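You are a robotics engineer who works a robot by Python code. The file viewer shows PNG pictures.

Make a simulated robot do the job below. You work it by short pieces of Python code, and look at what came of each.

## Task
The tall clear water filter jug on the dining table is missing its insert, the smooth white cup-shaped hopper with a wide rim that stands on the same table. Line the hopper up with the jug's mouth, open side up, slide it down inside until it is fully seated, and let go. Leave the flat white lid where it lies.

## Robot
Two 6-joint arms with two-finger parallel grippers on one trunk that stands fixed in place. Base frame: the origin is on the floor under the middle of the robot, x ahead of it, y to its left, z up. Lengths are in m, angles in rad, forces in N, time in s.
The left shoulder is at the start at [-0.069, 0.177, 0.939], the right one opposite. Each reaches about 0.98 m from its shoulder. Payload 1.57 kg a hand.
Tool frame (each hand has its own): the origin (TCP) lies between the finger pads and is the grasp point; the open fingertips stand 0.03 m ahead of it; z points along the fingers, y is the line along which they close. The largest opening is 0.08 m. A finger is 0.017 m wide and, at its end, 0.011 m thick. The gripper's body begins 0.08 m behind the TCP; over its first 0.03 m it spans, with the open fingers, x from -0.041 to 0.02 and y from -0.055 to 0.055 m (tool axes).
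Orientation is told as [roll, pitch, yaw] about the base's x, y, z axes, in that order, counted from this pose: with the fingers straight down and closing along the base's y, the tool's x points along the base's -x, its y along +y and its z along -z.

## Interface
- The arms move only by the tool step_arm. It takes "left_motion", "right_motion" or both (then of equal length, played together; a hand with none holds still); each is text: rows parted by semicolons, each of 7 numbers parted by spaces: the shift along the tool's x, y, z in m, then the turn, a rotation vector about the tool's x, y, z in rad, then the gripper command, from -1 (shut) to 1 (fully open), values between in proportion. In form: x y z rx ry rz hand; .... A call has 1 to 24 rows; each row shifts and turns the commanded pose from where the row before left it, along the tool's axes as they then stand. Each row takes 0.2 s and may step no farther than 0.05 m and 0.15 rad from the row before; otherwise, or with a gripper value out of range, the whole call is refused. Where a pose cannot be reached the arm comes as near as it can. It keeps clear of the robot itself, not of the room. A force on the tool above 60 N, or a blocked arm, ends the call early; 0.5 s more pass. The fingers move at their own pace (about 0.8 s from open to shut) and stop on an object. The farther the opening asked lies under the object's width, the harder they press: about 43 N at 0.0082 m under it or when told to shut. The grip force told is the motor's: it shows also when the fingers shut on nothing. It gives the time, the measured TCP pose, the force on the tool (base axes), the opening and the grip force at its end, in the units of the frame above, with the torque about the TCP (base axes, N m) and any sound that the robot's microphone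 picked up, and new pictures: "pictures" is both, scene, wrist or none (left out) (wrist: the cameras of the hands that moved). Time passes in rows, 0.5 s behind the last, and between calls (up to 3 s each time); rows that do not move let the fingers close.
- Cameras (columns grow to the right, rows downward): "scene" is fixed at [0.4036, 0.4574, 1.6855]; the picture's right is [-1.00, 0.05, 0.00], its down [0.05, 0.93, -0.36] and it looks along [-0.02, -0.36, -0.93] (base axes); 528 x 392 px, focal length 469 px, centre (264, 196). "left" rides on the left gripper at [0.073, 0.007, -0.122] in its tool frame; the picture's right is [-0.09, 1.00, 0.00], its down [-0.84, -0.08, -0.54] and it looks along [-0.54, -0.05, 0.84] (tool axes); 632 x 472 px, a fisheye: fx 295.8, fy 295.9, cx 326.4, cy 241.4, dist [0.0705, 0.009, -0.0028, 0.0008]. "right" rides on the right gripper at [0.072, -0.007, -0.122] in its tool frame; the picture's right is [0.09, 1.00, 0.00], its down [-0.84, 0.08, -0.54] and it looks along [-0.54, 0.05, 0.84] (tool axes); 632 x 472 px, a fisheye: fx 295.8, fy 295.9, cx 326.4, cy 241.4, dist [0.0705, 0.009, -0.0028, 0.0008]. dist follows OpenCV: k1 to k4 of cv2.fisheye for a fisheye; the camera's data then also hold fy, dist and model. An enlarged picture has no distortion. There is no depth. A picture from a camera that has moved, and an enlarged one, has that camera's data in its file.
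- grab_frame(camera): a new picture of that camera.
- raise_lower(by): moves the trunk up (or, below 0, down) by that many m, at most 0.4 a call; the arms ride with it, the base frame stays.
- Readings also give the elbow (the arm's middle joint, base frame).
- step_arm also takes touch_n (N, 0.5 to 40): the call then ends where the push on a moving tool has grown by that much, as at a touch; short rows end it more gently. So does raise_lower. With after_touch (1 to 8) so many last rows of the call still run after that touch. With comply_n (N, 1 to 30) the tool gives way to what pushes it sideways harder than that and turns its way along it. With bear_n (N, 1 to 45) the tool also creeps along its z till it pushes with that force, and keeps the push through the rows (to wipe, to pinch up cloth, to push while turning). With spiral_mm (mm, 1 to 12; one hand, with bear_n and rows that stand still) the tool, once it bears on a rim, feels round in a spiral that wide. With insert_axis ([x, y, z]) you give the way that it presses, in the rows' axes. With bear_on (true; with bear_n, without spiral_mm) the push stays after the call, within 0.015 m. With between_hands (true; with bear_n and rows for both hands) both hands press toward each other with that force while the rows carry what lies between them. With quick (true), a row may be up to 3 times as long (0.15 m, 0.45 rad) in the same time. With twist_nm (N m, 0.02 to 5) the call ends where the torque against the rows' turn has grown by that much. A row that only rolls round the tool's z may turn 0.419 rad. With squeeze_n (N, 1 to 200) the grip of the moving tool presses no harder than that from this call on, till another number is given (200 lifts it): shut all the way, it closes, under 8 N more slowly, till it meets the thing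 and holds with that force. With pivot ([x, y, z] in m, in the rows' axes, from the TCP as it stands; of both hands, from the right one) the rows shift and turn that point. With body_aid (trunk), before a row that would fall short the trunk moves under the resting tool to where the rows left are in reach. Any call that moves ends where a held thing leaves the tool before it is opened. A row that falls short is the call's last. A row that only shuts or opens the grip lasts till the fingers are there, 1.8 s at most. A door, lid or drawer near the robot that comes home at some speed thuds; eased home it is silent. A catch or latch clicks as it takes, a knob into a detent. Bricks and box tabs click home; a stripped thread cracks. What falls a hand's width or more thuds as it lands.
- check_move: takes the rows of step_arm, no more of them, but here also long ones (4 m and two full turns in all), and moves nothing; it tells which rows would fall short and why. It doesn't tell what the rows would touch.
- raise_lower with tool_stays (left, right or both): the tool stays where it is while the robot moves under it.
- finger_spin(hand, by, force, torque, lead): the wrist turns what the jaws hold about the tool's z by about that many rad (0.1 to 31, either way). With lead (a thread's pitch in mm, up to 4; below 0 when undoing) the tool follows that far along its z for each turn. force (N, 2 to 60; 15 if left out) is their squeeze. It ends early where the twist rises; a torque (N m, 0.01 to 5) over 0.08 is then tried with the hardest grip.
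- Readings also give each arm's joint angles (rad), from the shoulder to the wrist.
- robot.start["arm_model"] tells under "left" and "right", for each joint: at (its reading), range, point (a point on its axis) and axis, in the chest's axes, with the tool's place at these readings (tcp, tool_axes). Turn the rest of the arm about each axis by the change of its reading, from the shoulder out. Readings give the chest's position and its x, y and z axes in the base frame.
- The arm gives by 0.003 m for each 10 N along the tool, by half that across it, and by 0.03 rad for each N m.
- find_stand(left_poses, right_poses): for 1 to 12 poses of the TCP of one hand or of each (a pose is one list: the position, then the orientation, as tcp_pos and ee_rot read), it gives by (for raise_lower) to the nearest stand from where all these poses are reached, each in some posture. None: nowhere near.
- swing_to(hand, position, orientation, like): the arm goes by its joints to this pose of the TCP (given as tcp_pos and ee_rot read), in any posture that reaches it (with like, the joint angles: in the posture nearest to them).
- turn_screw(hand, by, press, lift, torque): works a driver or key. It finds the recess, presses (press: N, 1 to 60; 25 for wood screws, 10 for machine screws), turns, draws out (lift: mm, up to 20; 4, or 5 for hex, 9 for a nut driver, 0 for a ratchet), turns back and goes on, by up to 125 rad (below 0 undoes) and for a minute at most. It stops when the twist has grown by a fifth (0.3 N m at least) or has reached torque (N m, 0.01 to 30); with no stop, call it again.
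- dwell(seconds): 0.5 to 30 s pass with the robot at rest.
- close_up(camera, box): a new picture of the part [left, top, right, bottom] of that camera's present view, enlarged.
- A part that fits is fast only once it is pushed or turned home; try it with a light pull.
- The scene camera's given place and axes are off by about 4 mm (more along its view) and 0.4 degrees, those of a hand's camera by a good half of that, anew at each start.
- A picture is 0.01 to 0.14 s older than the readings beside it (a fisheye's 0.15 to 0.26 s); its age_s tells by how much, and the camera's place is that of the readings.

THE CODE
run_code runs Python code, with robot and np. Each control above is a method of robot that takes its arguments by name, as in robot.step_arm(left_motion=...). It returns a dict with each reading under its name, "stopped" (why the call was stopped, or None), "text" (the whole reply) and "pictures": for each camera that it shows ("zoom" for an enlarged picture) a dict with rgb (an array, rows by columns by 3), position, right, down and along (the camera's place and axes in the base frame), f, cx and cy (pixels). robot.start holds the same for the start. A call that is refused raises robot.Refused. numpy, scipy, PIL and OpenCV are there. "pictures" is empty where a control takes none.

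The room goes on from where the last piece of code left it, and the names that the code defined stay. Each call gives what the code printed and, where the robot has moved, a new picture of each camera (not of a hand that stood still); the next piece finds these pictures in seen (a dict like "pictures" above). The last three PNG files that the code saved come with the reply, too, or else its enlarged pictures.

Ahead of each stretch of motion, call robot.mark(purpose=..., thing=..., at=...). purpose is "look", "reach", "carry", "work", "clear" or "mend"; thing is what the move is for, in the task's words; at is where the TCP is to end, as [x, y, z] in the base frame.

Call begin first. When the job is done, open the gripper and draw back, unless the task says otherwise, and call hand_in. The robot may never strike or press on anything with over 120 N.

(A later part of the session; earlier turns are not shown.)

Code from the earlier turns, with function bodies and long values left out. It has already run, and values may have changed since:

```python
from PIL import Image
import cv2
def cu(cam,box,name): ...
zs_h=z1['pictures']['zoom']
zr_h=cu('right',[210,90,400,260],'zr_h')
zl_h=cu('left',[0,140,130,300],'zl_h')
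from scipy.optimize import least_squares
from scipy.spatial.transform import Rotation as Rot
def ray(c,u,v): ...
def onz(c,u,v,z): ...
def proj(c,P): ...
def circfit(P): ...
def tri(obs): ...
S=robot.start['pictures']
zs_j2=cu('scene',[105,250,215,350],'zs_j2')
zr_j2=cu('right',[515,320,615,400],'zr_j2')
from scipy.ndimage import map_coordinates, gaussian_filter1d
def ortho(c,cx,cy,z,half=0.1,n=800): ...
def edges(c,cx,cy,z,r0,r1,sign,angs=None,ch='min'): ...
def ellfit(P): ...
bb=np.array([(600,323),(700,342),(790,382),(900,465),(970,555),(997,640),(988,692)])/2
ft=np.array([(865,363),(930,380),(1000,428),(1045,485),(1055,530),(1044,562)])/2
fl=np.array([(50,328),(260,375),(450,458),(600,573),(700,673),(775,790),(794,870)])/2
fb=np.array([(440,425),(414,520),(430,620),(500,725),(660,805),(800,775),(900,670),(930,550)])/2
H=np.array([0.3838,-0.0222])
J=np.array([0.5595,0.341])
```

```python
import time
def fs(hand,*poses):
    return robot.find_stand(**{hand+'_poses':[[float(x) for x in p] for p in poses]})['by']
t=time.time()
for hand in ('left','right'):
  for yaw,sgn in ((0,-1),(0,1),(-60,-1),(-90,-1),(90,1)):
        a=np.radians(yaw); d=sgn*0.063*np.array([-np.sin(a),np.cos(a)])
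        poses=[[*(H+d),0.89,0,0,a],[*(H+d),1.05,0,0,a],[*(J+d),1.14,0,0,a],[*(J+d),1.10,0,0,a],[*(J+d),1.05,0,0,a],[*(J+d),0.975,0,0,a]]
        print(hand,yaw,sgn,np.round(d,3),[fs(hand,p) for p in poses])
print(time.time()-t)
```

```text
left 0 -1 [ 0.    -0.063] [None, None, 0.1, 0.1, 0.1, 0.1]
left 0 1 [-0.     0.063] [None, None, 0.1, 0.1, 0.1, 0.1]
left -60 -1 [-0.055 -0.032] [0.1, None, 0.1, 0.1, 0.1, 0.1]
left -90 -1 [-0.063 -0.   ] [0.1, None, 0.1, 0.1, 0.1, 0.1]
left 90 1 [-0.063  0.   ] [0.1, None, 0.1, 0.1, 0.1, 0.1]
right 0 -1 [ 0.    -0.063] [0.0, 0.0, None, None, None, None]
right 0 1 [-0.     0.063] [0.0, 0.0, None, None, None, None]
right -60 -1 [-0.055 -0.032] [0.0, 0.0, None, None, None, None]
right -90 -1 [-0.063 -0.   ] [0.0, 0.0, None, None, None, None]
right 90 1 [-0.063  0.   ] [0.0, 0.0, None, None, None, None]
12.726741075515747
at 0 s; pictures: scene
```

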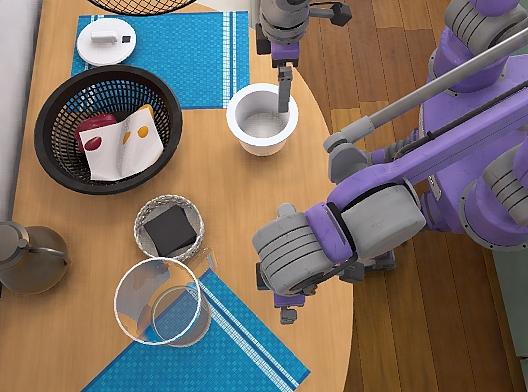

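```python
R0=np.diag([-1.,1,-1])
def Rof(rpy): return Rot.from_euler('xyz',rpy).as_matrix()@R0
def rows_between(poses,grips):
    out=[]
    for (p0,Ra),(p1,Rb),g in zip(poses[:-1],poses[1:],grips):
        d=Ra.T@(np.array(p1)-np.array(p0)); w=Rot.from_matrix(Ra.T@Rb).as_rotvec()
        out.append(' '.join('%.5f'%x for x in [*d,*w])+' %.3f'%g)
    return '; '.join(out)
st=robot.start
def cur(hand,s): return (np.array(s[hand+'_tcp_pos']),Rof(s[hand+'_ee_rot']))
def chk(hand,s,*tg):
    ps=[cur(hand,s)]+[(np.array(t[:3]),Rof(t[3:])) for t in tg]
    return robot.check_move(**{hand+'_motion':rows_between(ps,[1]*len(tg))})['text']
print(chk('left',st,[0.384,0.041,0.95,0,0,0]))
print(chk('left',st,[0.56,0.404,1.14,0,0,0]))
print(chk('left',st,[0.56,0.278,1.14,0,0,0]))
print(chk('left',st,[0.497,0.341,1.14,0,0,-1.57]))
print(chk('left',st,[0.497,0.341,0.98,0,0,-1.57]))
print(chk('right',st,[0.51,0.30,1.14,0,0,-0.9]))
print(chk('right',st,[0.51,0.30,0.99,0,0,-0.9]))
```

```text
left hand would fall short: row 1 (row 1: the arm would meet the other arm; short by 0.046 m and 0.0 rad; no clear posture reaches the last pose from here; it does with the tool turned by [-0.262, 0.0, 0.0] rad about the base axes; with body_aid the robot looks for a place from which the rows are in reach)
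left hand would fall short: row 1 (row 1: the arm is stretched; short by 0.055 m and 0.0 rad; the last pose is in reach with the trunk moved by 0.1 m; with body_aid the robot looks for a place from which the rows are in reach)
left hand would fall short: row 1 (row 1: the arm is stretched; short by 0.033 m and 0.0 rad; the last pose is in reach with the trunk moved by 0.1 m; with body_aid the robot looks for a place from which the rows are in reach)
every row is in reach
every row is in reach
right hand would fall short: row 1 (row 1: the arm is stretched; short by 0.135 m and 0.332 rad; no clear posture reaches the last pose from here; with body_aid the robot looks for a place from which the rows are in reach)
right hand would fall short: row 1 (row 1: the arm is stretched; short by 0.059 m and 0.14 rad; the last pose is in reach with the trunk moved by 0.1 m; with body_aid the robot looks for a place from which the rows are in reach)
at 0 s; pictures: scene
```

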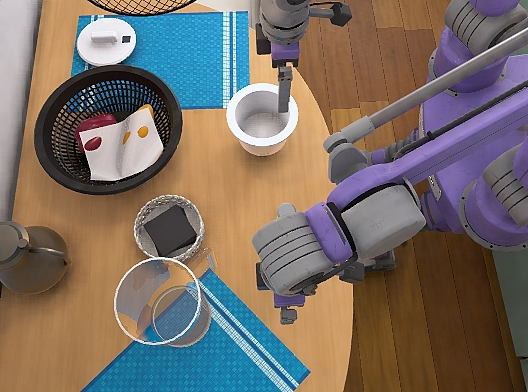

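```python
from scipy.special import comb
def bez(ctrl,s):
    ctrl=np.array(ctrl,float);n=len(ctrl)-1
    return sum(comb(n,i)*((1-s)**(n-i)*s**i)[:,None]*ctrl[i] for i in range(n+1))
def ease(n,ramp=0.3):
    t=(np.arange(n)+0.5)/n
    v=np.minimum(1,np.minimum(t,1-t)/ramp); v=np.sin(v*np.pi/2)
    return np.r_[0,np.cumsum(v)/v.sum()]
def path(ctrl,Ra,Rb,n,ramp=0.3):
    ss=np.linspace(0,1,500);P=bez(ctrl,ss);L=np.r_[0,np.cumsum(np.linalg.norm(np.diff(P,axis=0),axis=1))]
    e=ease(n,ramp);Q=np.c_[[np.interp(e*L[-1],L,P[:,k]) for k in range(3)]].T
    w=Rot.from_matrix(Ra.T@Rb).as_rotvec()
    return [(q,Ra@Rot.from_rotvec(w*x).as_matrix()) for q,x in zip(Q,e)]
Rg=Rot.from_euler('y',np.radians(-3.2)).as_matrix()@Rof([0,0,np.pi/2])
G=np.array([H[0]-0.0628,H[1],0.886])
pre=G-Rg[:,2]*0.055
pl,Rl=cur('left',st);pr,Rr=cur('right',st)
n=16
PL=path([pl,[0.33,0.15,0.99],[pre[0]-0.002,pre[1],1.0],pre],Rl,Rg,n)
PR=path([pr,[0.32,-0.28,1.04]],Rr,Rof([0,0,0.2]),11); PR+= [PR[-1]]*(n-11)
ml=rows_between(PL,np.linspace(1,0.2,n)); mr=rows_between(PR,[1]*n)
print(ml)
print(robot.check_move(left_motion=ml,right_motion=mr)['text'])
# whole job
ex=[(G,Rg),(G+[0,0,0.1],Rg),(np.array([0.42,0.15,1.14]),Rg),(np.array([J[0]-0.0628,J[1],1.145]),Rg),(np.array([J[0]-0.0628,J[1],0.98]),Rg)]
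print(robot.check_move(left_motion=rows_between(PL+ex,[0]*(n+5)),right_motion=rows_between(PR+[PR[-1]]*5,[1]*(n+5)))['text'])
```

```text
0.00097 -0.00487 -0.00046 0.00058 -0.00058 -0.02041 1.000; 0.00305 -0.01403 -0.00131 0.00168 -0.00168 -0.05907 0.947; 0.00585 -0.02146 -0.00195 0.00260 -0.00260 -0.09145 0.893; 0.00950 -0.02609 -0.00225 0.00324 -0.00325 -0.11413 0.840; 0.01331 -0.02729 -0.00220 0.00354 -0.00355 -0.12470 0.787; 0.01645 -0.02572 -0.00187 0.00356 -0.00356 -0.12530 0.733; 0.01933 -0.02366 -0.00146 0.00356 -0.00356 -0.12530 0.680; 0.02197 -0.02126 -0.00093 0.00356 -0.00356 -0.12530 0.627; 0.02431 -0.01856 -0.00024 0.00356 -0.00356 -0.12530 0.573; 0.02631 -0.01559 0.00071 0.00356 -0.00356 -0.12530 0.520; 0.02789 -0.01237 0.00213 0.00356 -0.00356 -0.12530 0.467; 0.02876 -0.00888 0.00445 0.00354 -0.00355 -0.12470 0.413; 0.02619 -0.00478 0.00803 0.00324 -0.00325 -0.11413 0.360; 0.01822 -0.00123 0.01252 0.00260 -0.00260 -0.09145 0.307; 0.00622 0.00029 0.01281 0.00168 -0.00168 -0.05907 0.253; 0.00043 0.00013 0.00496 0.00058 -0.00058 -0.02041 0.200
every row is in reach
every row is in reach
at 0 s; pictures: scene
```

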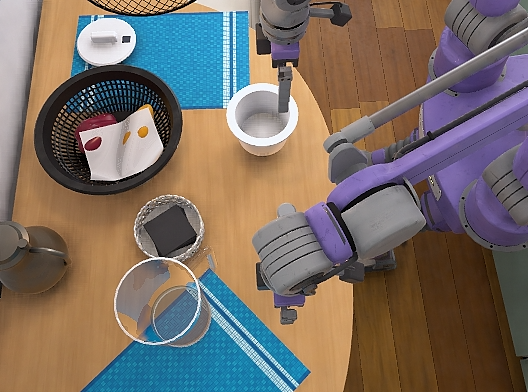

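```python
robot.mark(purpose='reach',thing='white hopper',at=[float(x) for x in G])
s=robot.step_arm(left_motion=ml,right_motion=mr)
print(s['text'],pre)
```

```text
t: 3.9
left_tcp_pos: [0.317, -0.0236, 0.9393]
left_ee_rot: [-0.054, 0.004, 1.572]
left_wrist_force: [-0.1, -0.1, -0.4]
left_wrist_torque: [-0.01, -0.02, 0.0]
left_width: 0.047
left_grip_force: 0.1
left_joint angles: [-0.541, -0.073, 0.0, 1.765, -0.117, 1.374, 2.122]
left_elbow: [-0.0337, 0.1911, 1.2807]
right_tcp_pos: [0.3191, -0.2794, 1.0391]
right_ee_rot: [0.0, -0.001, 0.197]
right_wrist_force: [-0.4, -0.5, -0.6]
right_wrist_torque: [-0.02, 0.02, -0.01]
right_width: 0.0799
right_grip_force: 0.1
right_joint angles: [0.302, -0.209, 0.0, 1.424, 0.051, 1.403, -0.506]
right_elbow: [-0.0757, -0.1538, 1.2814]
left joints allow a turn about the tool's z of: [5.061, -0.873]
right joints allow a turn about the tool's z of: [3.491, -2.443]
trunk travel left (down, up): [-0.223, 0.104]
chest position: [-0.0981, 0.0006, 0.9449]
chest axes: [[0.9849, 0.0, -0.173], [0.0, 1.0, -0.0001], [0.173, 0.0001, 0.9849]] [ 0.31792982 -0.0222      0.94091424]
at 4 s; pictures: scene, right, left
```

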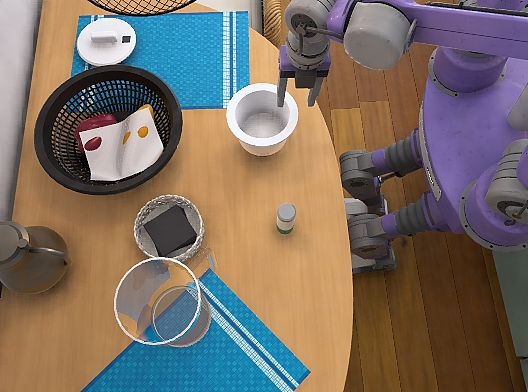

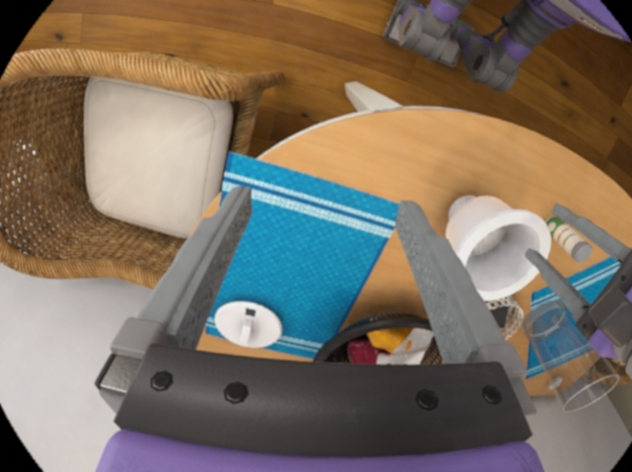

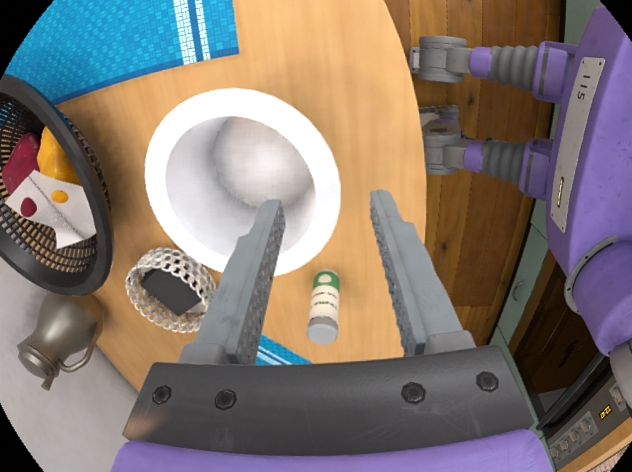

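```python
def cuq(cam,box): return robot.close_up(camera=cam,box=box)['pictures']['zoom']
zl2=cuq('left',[135,80,350,285]); zr2=cuq('right',[435,185,560,310]); zrj3=cuq('right',[520,290,630,420])
for z in (0.881,0.883,0.885):
    for k,c in (('l',zl2),('r',zr2)):
        print(z,'out',k,ellfit(edges(c,*H,z,0.065,0.078,-1)))
        print(z,'in',k,ellfit(edges(c,*H,z,0.048,0.062,1)))
Image.fromarray(np.hstack([zl2['rgb'],zrj3['rgb']])).save('o.png')
zf=cu('left',[240,170,430,320],'zf')
print(robot.grab_frame(camera='left')['text'])
```

```text
0.881 out l {'c': array([ 0.3829, -0.0194]), 'a': np.float64(0.0725), 'b': np.float64(0.072), 'ang': np.float64(29.7), 'mad': np.float64(0.00016), 'n': 120}
0.881 in l {'c': array([ 0.3832, -0.019 ]), 'a': np.float64(0.0558), 'b': np.float64(0.0556), 'ang': np.float64(-28.3), 'mad': np.float64(7e-05), 'n': 120}
0.881 out r {'c': array([ 0.3853, -0.0201]), 'a': np.float64(0.0746), 'b': np.float64(0.0722), 'ang': np.float64(68.6), 'mad': np.float64(0.00032), 'n': 120}
0.881 in r {'c': array([ 0.3864, -0.0179]), 'a': np.float64(0.0558), 'b': np.float64(0.0556), 'ang': np.float64(-39.6), 'mad': np.float64(7e-05), 'n': 120}
0.883 out l {'c': array([ 0.382 , -0.0202]), 'a': np.float64(0.0717), 'b': np.float64(0.0713), 'ang': np.float64(33.9), 'mad': np.float64(0.00016), 'n': 120}
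0.883 in l {'c': array([ 0.3824, -0.0198]), 'a': np.float64(0.0552), 'b': np.float64(0.055), 'ang': np.float64(-33.5), 'mad': np.float64(7e-05), 'n': 120}
0.883 out r {'c': array([ 0.3844, -0.0221]), 'a': np.float64(0.0741), 'b': np.float64(0.0717), 'ang': np.float64(69.4), 'mad': np.float64(0.00032), 'n': 120}
0.883 in r {'c': array([ 0.3854, -0.0199]), 'a': np.float64(0.0553), 'b': np.float64(0.0552), 'ang': np.float64(-49.5), 'mad': np.float64(8e-05), 'n': 120}
0.885 out l {'c': array([ 0.3811, -0.021 ]), 'a': np.float64(0.0709), 'b': np.float64(0.0704), 'ang': np.float64(30.8), 'mad': np.float64(0.00014), 'n': 120}
0.885 in l {'c': array([ 0.3815, -0.0206]), 'a': np.float64(0.0546), 'b': np.float64(0.0544), 'ang': np.float64(-35.6), 'mad': np.float64(6e-05), 'n': 120}
0.885 out r {'c': array([ 0.3832, -0.024 ]), 'a': np.float64(0.0737), 'b': np.float64(0.0709), 'ang': np.float64(69.4), 'mad': np.float64(0.00037), 'n': 120}
0.885 in r {'c': array([ 0.3845, -0.0219]), 'a': np.float64(0.055), 'b': np.float64(0.0548), 'ang': np.float64(-47.0), 'mad': np.float64(8e-05), 'n': 120}
zf {'position': array([ 0.3037, -0.0943,  1.0602]), 'right': array([-0.9944,  0.0912, -0.054 ]), 'down': array([0.0474, 0.8385, 0.5429]), 'along': array([ 0.0948,  0.5372, -0.838 ]), 'f': 938.1, 'cx': 285.7, 'cy': 303.5, 'age_s': 0.209, 'rgb': (632, 632, 3)}
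taken
at 4 s; pictures: o.png, zf.png
```

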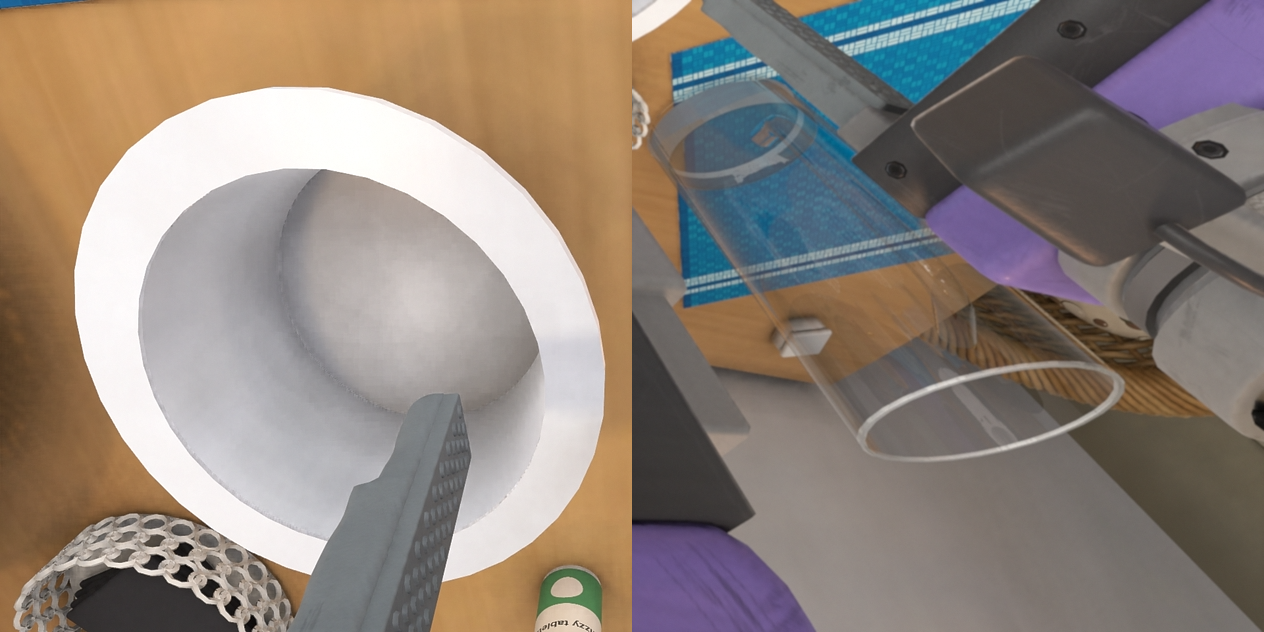

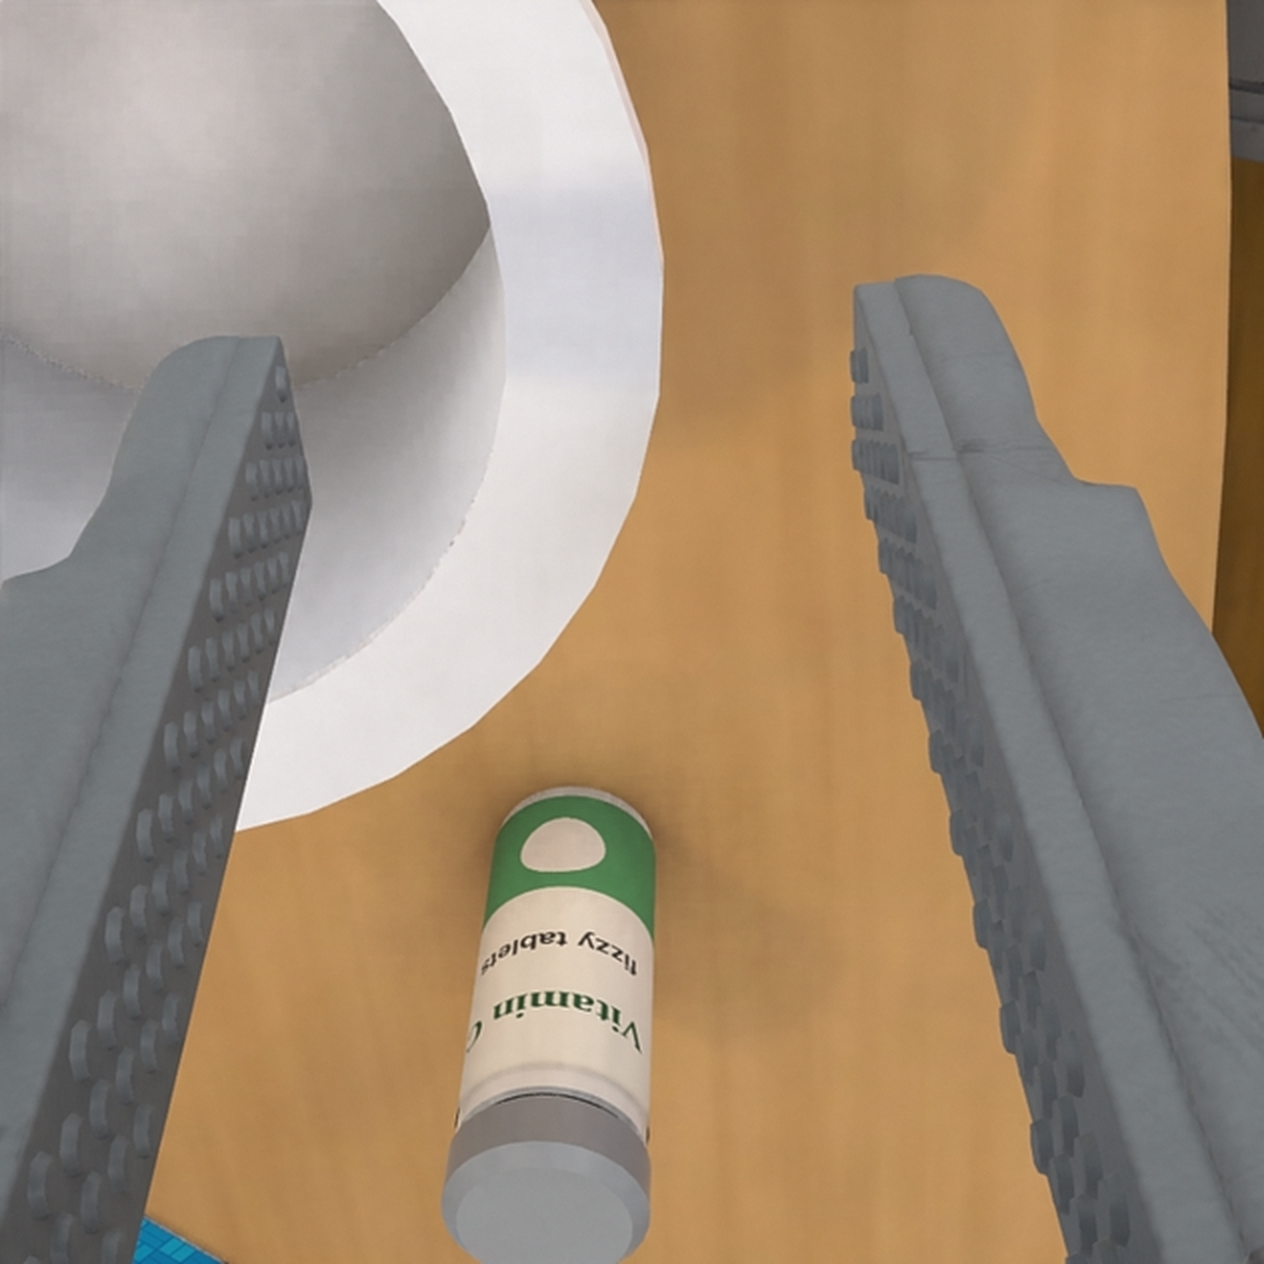

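```python
for z in (0.970,0.972,0.974):
    print(z,ellfit(edges(zrj3,*J,z,0.058,0.080,-1)),ellfit(edges(zrj3,*J,z,0.050,0.072,1)))
H=np.array([0.3833,-0.021])
G=np.array([H[0]-0.0628,H[1],0.886])
P=path([pre,G],Rg,Rg,6,0.45)
s=robot.step_arm(left_motion=rows_between(P+[P[-1]]*2,[0.15,0.1,0.05,0,-0.05,-0.1,-0.2,-1]))
print(s['text'],G)
cmd=(G.copy(),Rg.copy())
```

```text
0.97 {'c': array([0.5657, 0.3453]), 'a': np.float64(0.0692), 'b': np.float64(0.0667), 'ang': np.float64(74.2), 'mad': np.float64(0.00038), 'n': 120} {'c': array([0.5657, 0.3447]), 'a': np.float64(0.0619), 'b': np.float64(0.0587), 'ang': np.float64(-26.4), 'mad': np.float64(0.00031), 'n': 120}
0.972 {'c': array([0.5623, 0.338 ]), 'a': np.float64(0.0678), 'b': np.float64(0.0661), 'ang': np.float64(71.2), 'mad': np.float64(0.00046), 'n': 120} {'c': array([0.5625, 0.338 ]), 'a': np.float64(0.0613), 'b': np.float64(0.0583), 'ang': np.float64(-25.8), 'mad': np.float64(0.00029), 'n': 120}
0.974 {'c': array([0.559 , 0.3318]), 'a': np.float64(0.0677), 'b': np.float64(0.0655), 'ang': np.float64(76.2), 'mad': np.float64(0.00032), 'n': 120} {'c': array([0.5591, 0.3318]), 'a': np.float64(0.0605), 'b': np.float64(0.058), 'ang': np.float64(-36.2), 'mad': np.float64(0.00036), 'n': 120}
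t: 6.3
left_tcp_pos: [0.3201, -0.0221, 0.8848]
left_ee_rot: [-0.058, 0.003, 1.569]
left_wrist_force: [1.0, 0.5, -0.5]
left_mean force: [0.12, 0.13, 0.05]
left_wrist_torque: [-0.01, -0.04, -0.04]
left_width: 0.0205
left_grip_force: 43.6
left_joint angles: [-0.522, 0.0, 0.0, 1.941, -0.113, 1.37, 2.105]
left_elbow: [-0.0097, 0.1765, 1.278]
right_tcp_pos: [0.3192, -0.2795, 1.0391]
right_ee_rot: [0.0, -0.001, 0.197]
right_wrist_force: [-0.6, 0.3, 0.0]
right_mean force: [0.04, -0.09, 0.3]
right_wrist_torque: [-0.01, 0.01, -0.01]
right_width: 0.0799
right_grip_force: 0.1
right_joint angles: [0.302, -0.209, 0.0, 1.424, 0.051, 1.403, -0.506]
right_elbow: [-0.0757, -0.1538, 1.2814]
left joints allow a turn about the tool's z of: [5.061, -0.873]
trunk travel left (down, up): [-0.223, 0.104]
chest position: [-0.098, 0.0005, 0.9449]
chest axes: [[0.9849, 0.0, -0.1731], [0.0, 1.0, 0.0], [0.1731, 0.0, 0.9849]] [ 0.3205 -0.021   0.886 ]
at 6 s; pictures: scene, left
```

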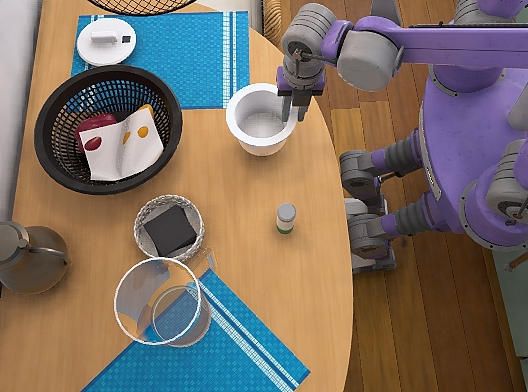

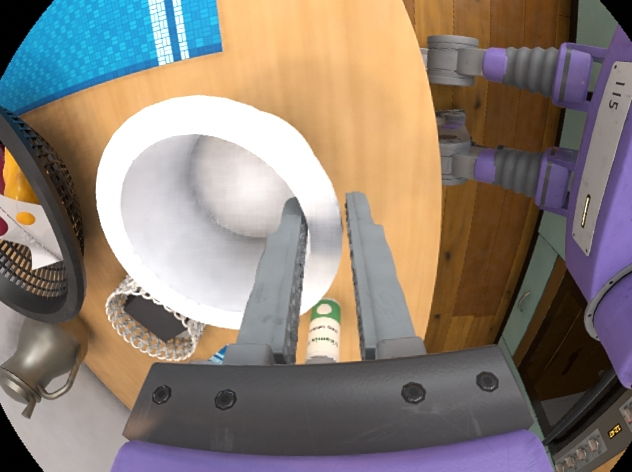

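```python
def basis(nrm):
    e1=np.cross([0,1,0],nrm);e1/=np.linalg.norm(e1);return e1,np.cross(nrm,e1)
def edges3(c,C,nrm,r0,r1,sign,step=3):
    g=c['rgb'].astype(float).min(2);e1,e2=basis(nrm);out=[]
    rs=np.arange(r0,r1,0.0001)
    for a in np.radians(np.arange(0,360,step)):
        P=C+rs[:,None]*(np.cos(a)*e1+np.sin(a)*e2); uv=proj(c,P)-0.5
        if (uv<1).any() or (uv[:,0]>g.shape[1]-2).any() or (uv[:,1]>g.shape[0]-2).any(): continue
        v=map_coordinates(g,[uv[:,1],uv[:,0]],order=1); d=gaussian_filter1d(v,3,order=1)*sign
        i=np.argmax(d)
        if d[i]>0.8 and 2<i<len(rs)-3: out.append(ray(c,*(uv[i]+0.5)))
    return np.array(out)
def nof(p): 
    v=np.array([p[3],p[4],1.]);return v/np.linalg.norm(v)
def fit_hop(cams,p0,wins=(0.007,0.004,0.002),rings=((0.0551,1),(0.0713,-1))):
    p=np.array(p0,float)
    for w in wins:
        obs=[(c,r,edges3(c,p[:3],nof(p),r-w,r+w,sg)) for c in cams for r,sg in rings]
        obs=[o for o in obs if len(o[2])]
        def res(q):
            n_=nof(q);o=[]
            for c,r,D in obs:
                t=((q[:3]-c['position'])@n_)/(D@n_); o.append(np.linalg.norm(c['position']+D*t[:,None]-q[:3],axis=1)-r)
            return np.concatenate(o)
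        p=least_squares(res,p,loss='cauchy',f_scale=w/8,x_scale=[.001]*3+[.01]*2).x
    return p,np.median(abs(res(p))),len(res(p))
def draw(c,C,nrm,rings,im=None,col=(255,0,0)):
    im=c['rgb'].copy() if im is None else im; e1,e2=basis(nrm);a=np.radians(np.arange(0,360,4))[:,None]
    for r,dz in rings:
        for u,v in proj(c,C+dz*nrm+r*(np.cos(a)*e1+np.sin(a)*e2)): cv2.circle(im,(int(u),int(v)),1,col,-1)
    return im
HR=[(0.0551,0),(0.0713,0),(0.0504,-0.083),(0.0305,-0.133)]
a=cuq('left',[90,85,400,345]);b=cuq('right',[435,185,560,310]);c=cuq('scene',[210,70,320,170])
for nm,cc in (('l',[a]),('r',[b]),('s',[c]),('l0',[zl2]),('r0',[zr2]),('s0',[zs_h])):
    p,m,k=fit_hop(cc,[*H,0.883,0,0]);print(nm,np.round(p[:3],4),np.round(np.degrees(p[3:]),2),round(m,5),k)
    if nm=='l': pa=p
Image.fromarray(np.hstack([draw(a,pa[:3],nof(pa),HR[:3]),b['rgb']])).save('o.png')
zf=cu('left',[260,180,400,320],'zf')
```

```text
l [ 0.3837 -0.0209  0.8818] [0.33 0.04] 9e-05 220
r [ 0.3864 -0.021   0.8841] [0.39 0.06] 7e-05 175
s [ 0.3843 -0.0313  0.8756] [0.71 0.49] 7e-05 217
l0 [ 0.3822 -0.0199  0.8833] [0.08 0.28] 9e-05 218
r0 [ 0.3849 -0.0212  0.8843] [0.08 0.08] 7e-05 181
s0 [ 0.3832 -0.0314  0.8751] [0.4  0.47] 8e-05 222
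zf {'position': array([ 0.3067, -0.0938,  1.0041]), 'right': array([-0.9942,  0.0917, -0.0562]), 'down': array([0.0468, 0.8396, 0.5412]), 'along': array([ 0.0968,  0.5355, -0.839 ]), 'f': 1290.7, 'cx': 299.1, 'cy': 276.1, 'age_s': 0.209, 'rgb': (632, 632, 3)}
at 6 s; pictures: o.png, zf.png
```

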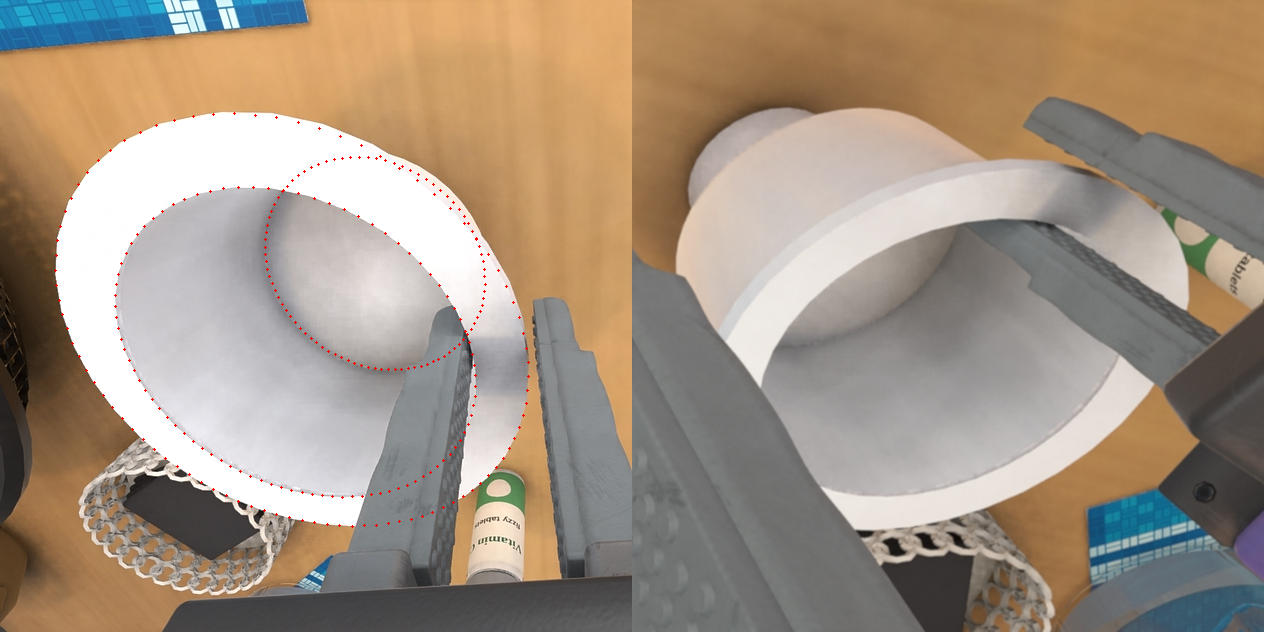

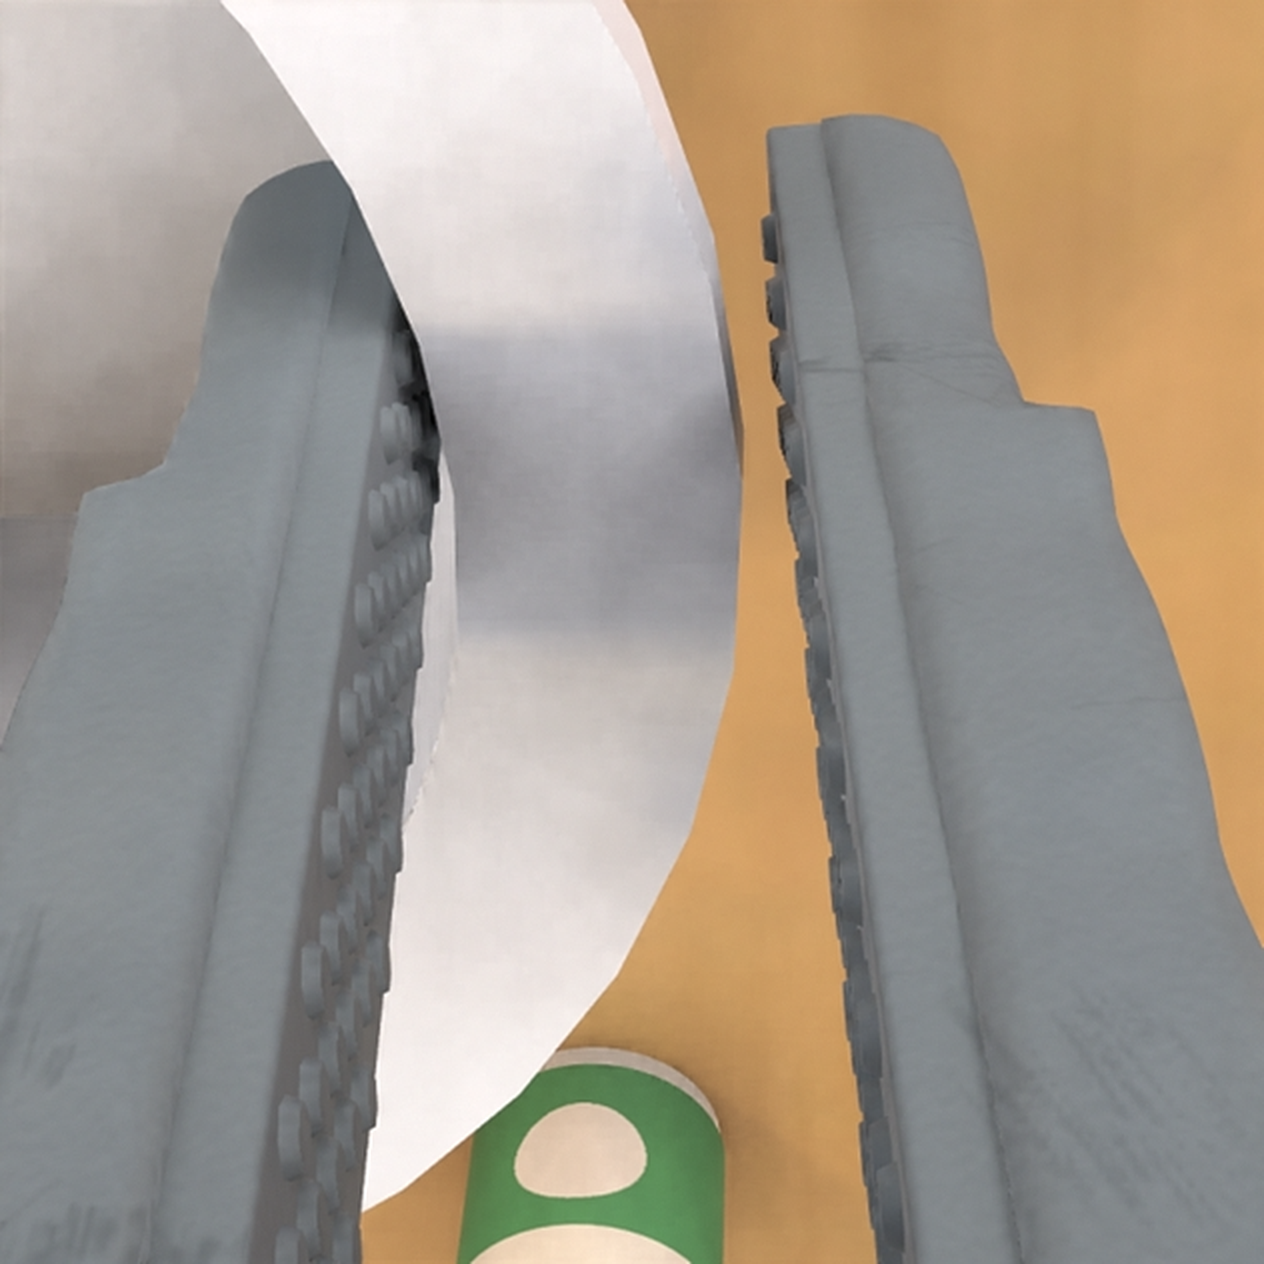

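```python
robot.mark(purpose='carry',thing='white hopper',at=[0.497,0.340,0.981])
T1=G+[0,0,0.05]
P=path([G,T1],Rg,Rg,5,0.45)
s=robot.step_arm(left_motion=rows_between(P,[-1]*5));cmd=(T1.copy(),Rg.copy())
print(s['text'])
a=cuq('left',[90,85,400,345])
p,m,k=fit_hop([a],[*pa[:2],pa[2]+0.05,0,0]);print(np.round(p[:3],4),np.round(np.degrees(p[3:]),2),round(m,5),k)
Image.fromarray(draw(a,p[:3],nof(p),HR[:3])).save('o.png')
```

```text
t: 7.7
left_tcp_pos: [0.3205, -0.0204, 0.9373]
left_ee_rot: [-0.05, 0.005, 1.574]
left_wrist_force: [-0.7, 0.1, -2.5]
left_wrist_torque: [-0.01, 0.13, -0.01]
left_width: 0.0198
left_grip_force: 43.1
left_joint angles: [-0.531, -0.066, 0.0, 1.77, -0.112, 1.375, 2.114]
left_elbow: [-0.0321, 0.1873, 1.2802]
right_tcp_pos: [0.3192, -0.2795, 1.0391]
right_ee_rot: [0.0, -0.001, 0.197]
right_wrist_force: [0.9, 0.0, 0.2]
right_wrist_torque: [-0.05, 0.01, 0.0]
right_width: 0.0799
right_grip_force: 0.0
right_joint angles: [0.302, -0.209, 0.0, 1.424, 0.051, 1.405, -0.506]
right_elbow: [-0.0757, -0.1538, 1.2814]
left joints allow a turn about the tool's z of: [5.061, -0.873]
trunk travel left (down, up): [-0.223, 0.104]
chest position: [-0.098, 0.0005, 0.9449]
chest axes: [[0.9849, 0.0, -0.1731], [0.0, 1.0, 0.0], [0.1731, 0.0, 0.9849]]
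[ 0.384  -0.0199  0.935 ] [ 1.04 -0.04] 8e-05 220
at 8 s; pictures: scene, left, o.png
```

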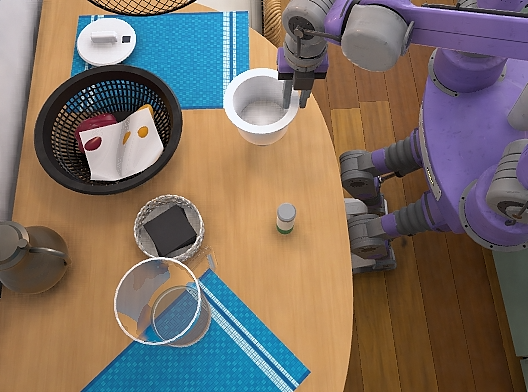

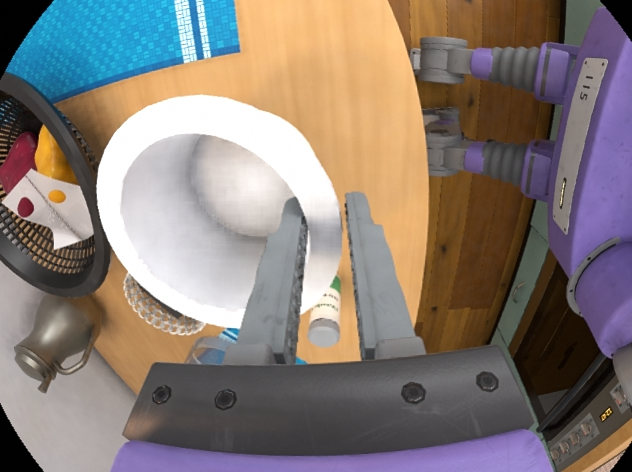

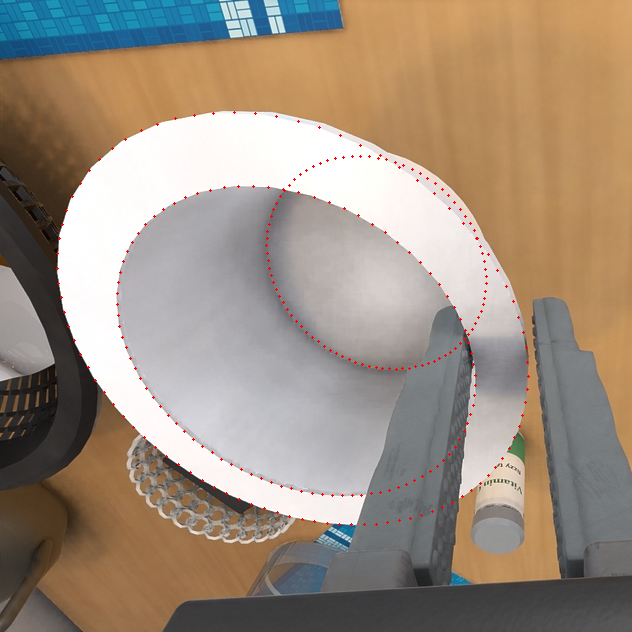

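```python
J=np.array([0.5598,0.3408])
R2=Rot.from_euler('y',np.radians(-4.1)).as_matrix()@Rof([0,0,np.pi/2])
T2=np.array([J[0]-0.0635,J[1]-0.0005,1.137])
P=path([T1,[0.325,-0.01,1.14],[0.41,0.17,1.17],T2],Rg,R2,20,0.3)
for q,_ in P: print(np.round(q,3),'foot z %.3f dist %.3f'%(q[2]-0.136,np.hypot(q[0]+0.0635-J[0],q[1]-J[1])))
m=rows_between(P,[-1]*20)
r=robot.check_move(left_motion=m)['text'];print(r)
if r.startswith('every'):
    s=robot.step_arm(left_motion=m);cmd=(T2.copy(),R2.copy());print(s['text'])
```

```text
[ 0.32  -0.021  0.936] foot z 0.800 dist 0.402
[ 0.321 -0.021  0.94 ] foot z 0.804 dist 0.402
[ 0.321 -0.02   0.953] foot z 0.817 dist 0.401
[ 0.322 -0.017  0.973] foot z 0.837 dist 0.398
[ 0.325 -0.011  0.998] foot z 0.862 dist 0.391
[ 3.300e-01 -1.000e-03  1.027e+00] foot z 0.891 dist 0.380
[0.337 0.014 1.055] foot z 0.919 dist 0.364
[0.346 0.034 1.08 ] foot z 0.944 dist 0.342
[0.357 0.057 1.101] foot z 0.965 dist 0.316
[0.369 0.083 1.117] foot z 0.981 dist 0.288
[0.383 0.11  1.13 ] foot z 0.994 dist 0.257
[0.397 0.139 1.138] foot z 1.002 dist 0.225
[0.411 0.168 1.144] foot z 1.008 dist 0.193
[0.425 0.198 1.147] foot z 1.011 dist 0.160
[0.44  0.228 1.148] foot z 1.012 dist 0.127
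[0.454 0.257 1.148] foot z 1.012 dist 0.094
[0.468 0.284 1.145] foot z 1.009 dist 0.063
[0.48  0.308 1.143] foot z 1.007 dist 0.037
[0.489 0.325 1.14 ] foot z 1.004 dist 0.017
[0.494 0.337 1.138] foot z 1.002 dist 0.005
[0.496 0.34  1.137] foot z 1.001 dist 0.001
every row is in reach
t: 12.0
left_tcp_pos: [0.496, 0.3409, 1.1373]
left_ee_rot: [-0.07, -0.002, 1.571]
left_wrist_force: [0.7, -0.5, -2.3]
left_wrist_torque: [0.04, 0.14, 0.01]
left_width: 0.0198
left_grip_force: 43.2
left_joint angles: [0.335, 0.445, 0.0, 0.904, 0.08, 1.34, 1.225]
left_elbow: [0.1229, 0.2238, 1.2206]
right_tcp_pos: [0.3182, -0.2797, 1.0401]
right_ee_rot: [0.0, -0.001, 0.197]
right_wrist_force: [-0.4, 0.5, 0.0]
right_wrist_torque: [-0.06, 0.0, 0.03]
right_width: 0.0799
right_grip_force: 0.0
right_joint angles: [0.305, -0.208, 0.0, 1.424, 0.051, 1.405, -0.508]
right_elbow: [-0.0795, -0.1542, 1.2815]
left joints allow a turn about the tool's z of: [4.189, -1.745]
trunk travel left (down, up): [-0.223, 0.104]
chest position: [-0.0979, 0.0006, 0.9449]
chest axes: [[0.9849, 0.0, -0.1733], [0.0, 1.0, -0.0001], [0.1733, 0.0001, 0.9849]]
at 12 s; pictures: scene, left
```

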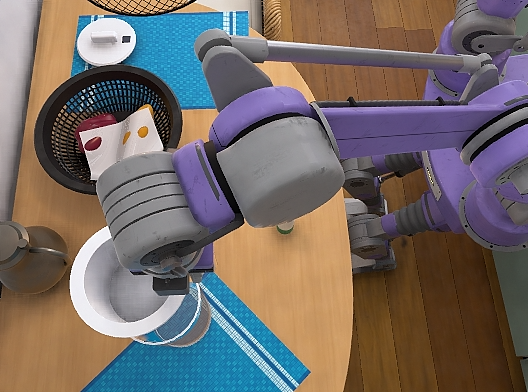

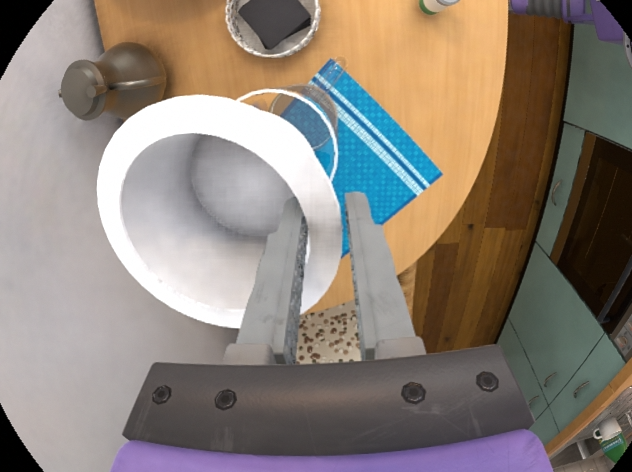

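```python
a=cuq('left',[90,85,400,345]); aj=cuq('left',[225,70,355,200]); b=cuq('right',[530,340,631,450]); c=cuq('scene',[60,220,220,355])
p,m,k=fit_hop([a],[*J,1.135,0,0]);print('hop l',np.round(p[:3],4),np.round(np.degrees(p[3:]),2),round(m,5),k)
angs=np.radians(np.arange(165,295,2))
for z in (0.970,0.972,0.974):
    eo=edges(aj,*J,z,0.059,0.072,-1,angs); ei=edges(aj,*J,z,0.055,0.068,1,angs)
    f=lambda q:np.r_[np.hypot(eo[:,0]-q[0],eo[:,1]-q[1])-0.0656,np.hypot(ei[:,0]-q[0],ei[:,1]-q[1])-0.062]
    print(z,np.round(circfit(eo),4),np.round(circfit(ei),4),np.round(least_squares(f,J,loss='cauchy',f_scale=0.0005).x,4))
up=np.array([0,0,1.]);JC=np.array([*J,0.972])
Image.fromarray(np.hstack([draw(aj,JC,up,[(0.0655,0),(0.062,0)]),draw(b,p[:3],nof(p),[(0.0525,-0.083),(0.0305,-0.133)],im=draw(b,JC,up,[(0.064,0)]),col=(0,255,0))])).save('o.png')
```

```text
hop l [0.5591 0.3416 1.1339] [ 0.17 -0.26] 9e-05 212
0.97 [0.5585 0.3447 0.0633 0.0018] [5.616e-01 3.468e-01 6.230e-02 1.000e-04] [0.5614 0.3467]
0.972 [0.5584 0.3445 0.0631 0.0017] [5.610e-01 3.462e-01 6.180e-02 1.000e-04] [0.5612 0.3466]
0.974 [0.5584 0.3444 0.0631 0.0015] [5.604e-01 3.457e-01 6.140e-02 1.000e-04] [0.5609 0.3464]
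at 12 s; pictures: o.png
```

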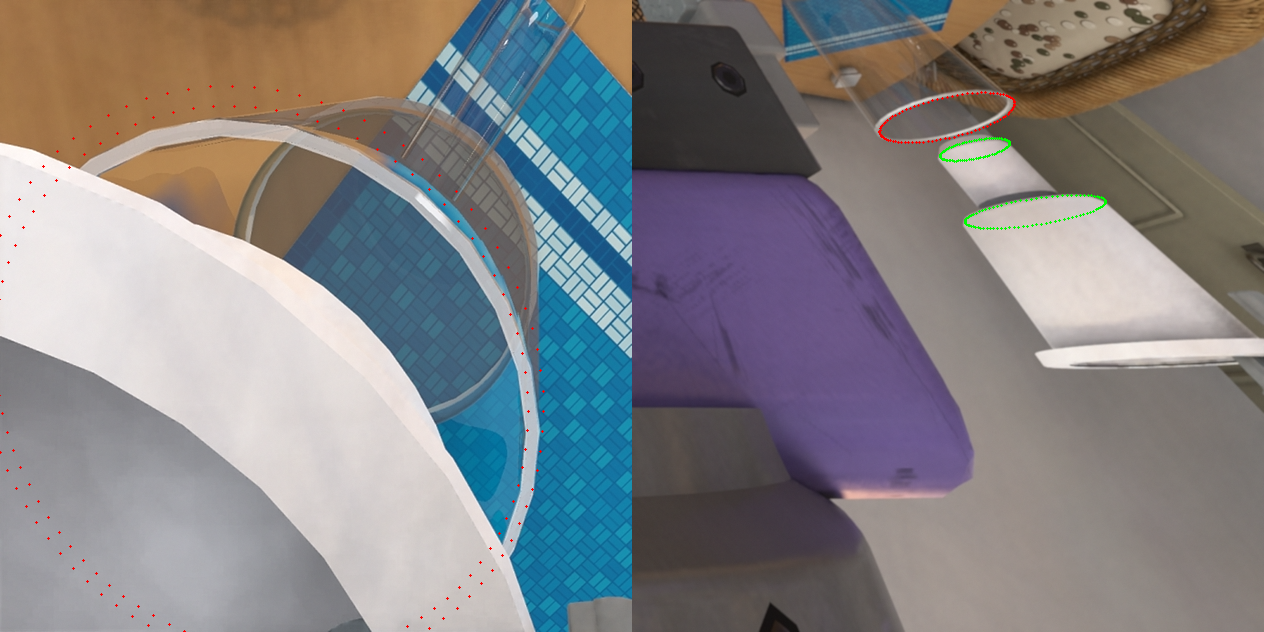

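```python
T3=np.array([T2[0]+0.0017,T2[1]+0.0043,1.065])
robot.mark(purpose='carry',thing='white hopper into the jug',at=[float(T3[0]),float(T3[1]),0.981])
P=path([T2,[T3[0],T3[1],1.11],T3],R2,R2,8,0.4)
s=robot.step_arm(left_motion=rows_between(P,[-1]*8));cmd=(T3.copy(),R2.copy())
print({k:s[k] for k in ('stopped','left_tcp_pos','left_ee_rot','left_wrist_force','left_wrist_torque','left_width')})
J=np.array([0.561,0.346])
a=cuq('left',[90,85,400,345]); aj=cuq('left',[190,65,355,220]); b=cuq('right',[530,340,631,450])
p,m,k=fit_hop([a],[*J,1.062,0,0]);print('hop l',np.round(p[:3],4),np.round(np.degrees(p[3:]),2),round(m,5),k)
angs=np.radians(np.arange(178,268,2))
ei=edges(aj,*J,0.972,0.059,0.066,1,angs);eo=edges(aj,*J,0.972,0.0625,0.069,-1,angs)
for e,r in ((ei,0.0619),(eo,0.0654)):
    f=lambda q:np.hypot(e[:,0]-q[0],e[:,1]-q[1])-r
    print(np.round(circfit(e),4),np.round(least_squares(f,J,loss='cauchy',f_scale=0.0005).x,4))
JC=np.array([*J,0.972])
Image.fromarray(np.hstack([draw(aj,JC,up,[(0.0655,0),(0.062,0)]),b['rgb']])).save('o.png')
```

```text
{'stopped': None, 'left_tcp_pos': [0.4977, 0.3432, 1.0653], 'left_ee_rot': [-0.07, -0.002, 1.571], 'left_wrist_force': [-0.2, 0.2, -1.9], 'left_wrist_torque': [0.02, 0.14, 0.01], 'left_width': 0.0198}
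hop l [0.5618 0.3431 1.0641] [ 0.18 -0.33] 9e-05 216
[5.614e-01 3.434e-01 6.230e-02 1.000e-04] [0.5611 0.3431]
[5.605e-01 3.428e-01 6.470e-02 2.000e-04] [0.5611 0.3433]
at 14 s; pictures: scene, left, o.png
```

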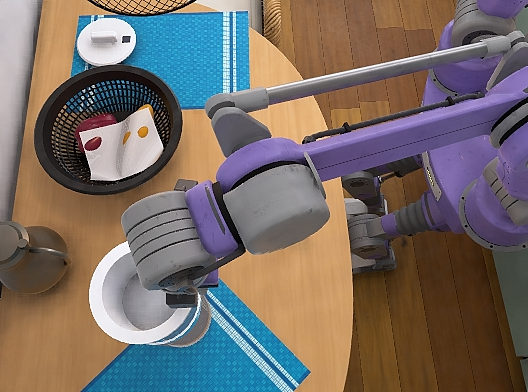

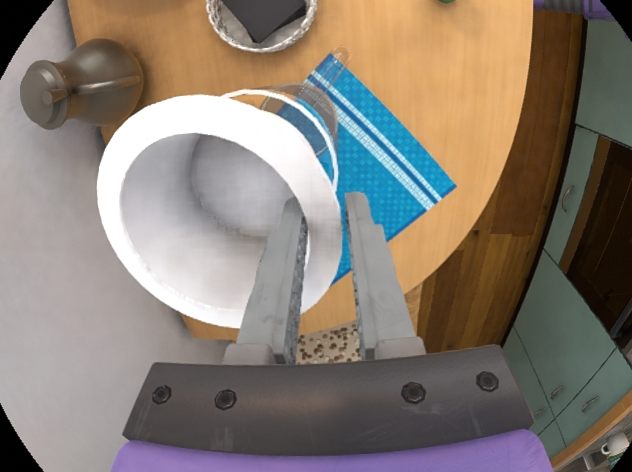

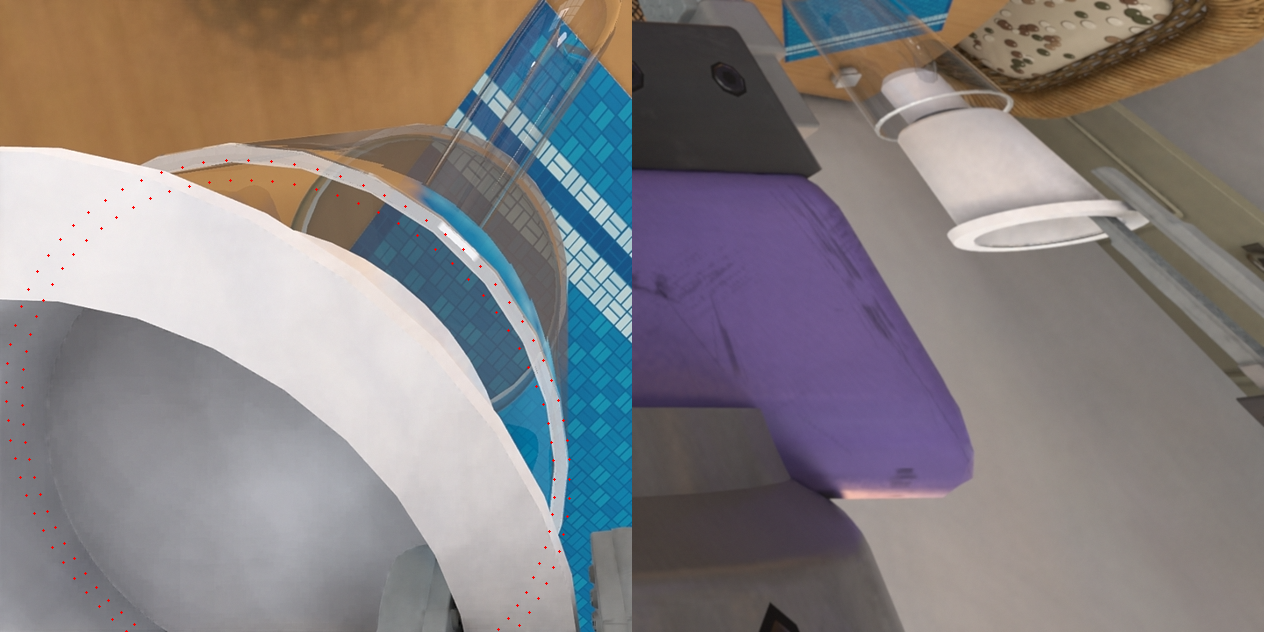

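```python
T4=np.array([T3[0]-0.0004,T3[1],0.974])
zz=[1.065,1.061,1.055,1.047,1.038,1.029,1.02,1.011,1.003,0.997,0.992,0.988,0.985,0.983,0.9815,0.98,0.9785,0.977,0.9755,0.974]
P=[(np.array([T3[0] if i==0 else T4[0],T4[1],z]),R2) for i,z in enumerate(zz)]
s=robot.step_arm(left_motion=rows_between(P,[-1]*len(zz)),touch_n=4)
print(s['text'])
a=cuq('left',[90,85,400,345]); b=cuq('right',[525,310,631,430])
p,m,k=fit_hop([a],[0.561,0.343,s['left_tcp_pos'][2]-0.002,0,0]);print('hop l',np.round(p[:3],4),np.round(np.degrees(p[3:]),2),round(m,5),k)
Image.fromarray(b['rgb']).resize((1264,1264),Image.LANCZOS).save('o.png')
```

```text
t: 19.4
left_tcp_pos: [0.4978, 0.3443, 0.977]
left_ee_rot: [-0.072, 0.0, 1.571]
left_wrist_force: [-0.5, 0.6, 0.3]
left_wrist_torque: [-0.06, 0.02, -0.04]
left_width: 0.0198
left_grip_force: 43.2
left_joint angles: [0.326, 0.325, 0.0, 1.496, 0.08, 1.339, 1.236]
left_elbow: [0.0876, 0.2127, 1.2417]
right_tcp_pos: [0.3179, -0.2798, 1.0402]
right_ee_rot: [0.0, -0.001, 0.197]
right_wrist_force: [-0.2, 0.6, -0.1]
right_wrist_torque: [0.0, -0.03, 0.02]
right_width: 0.0799
right_grip_force: 0.0
right_joint angles: [0.305, -0.208, 0.0, 1.424, 0.051, 1.405, -0.508]
right_elbow: [-0.0795, -0.1542, 1.2815]
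left joints allow a turn about the tool's z of: [4.189, -1.745]
trunk travel left (down, up): [-0.223, 0.104]
chest position: [-0.0981, 0.0005, 0.9448]
chest axes: [[0.9849, 0.0, -0.173], [0.0, 1.0, 0.0], [0.173, 0.0, 0.9849]]
stopped in row 19 (left hand): the force on the tool changed by as much as was asked; the commanded pose now lies on the row's line, as far along as the tool got
hop l [0.5608 0.345  0.9748] [ 0.1 -0.2] 9e-05 219
at 19 s; pictures: scene, left, o.png
```

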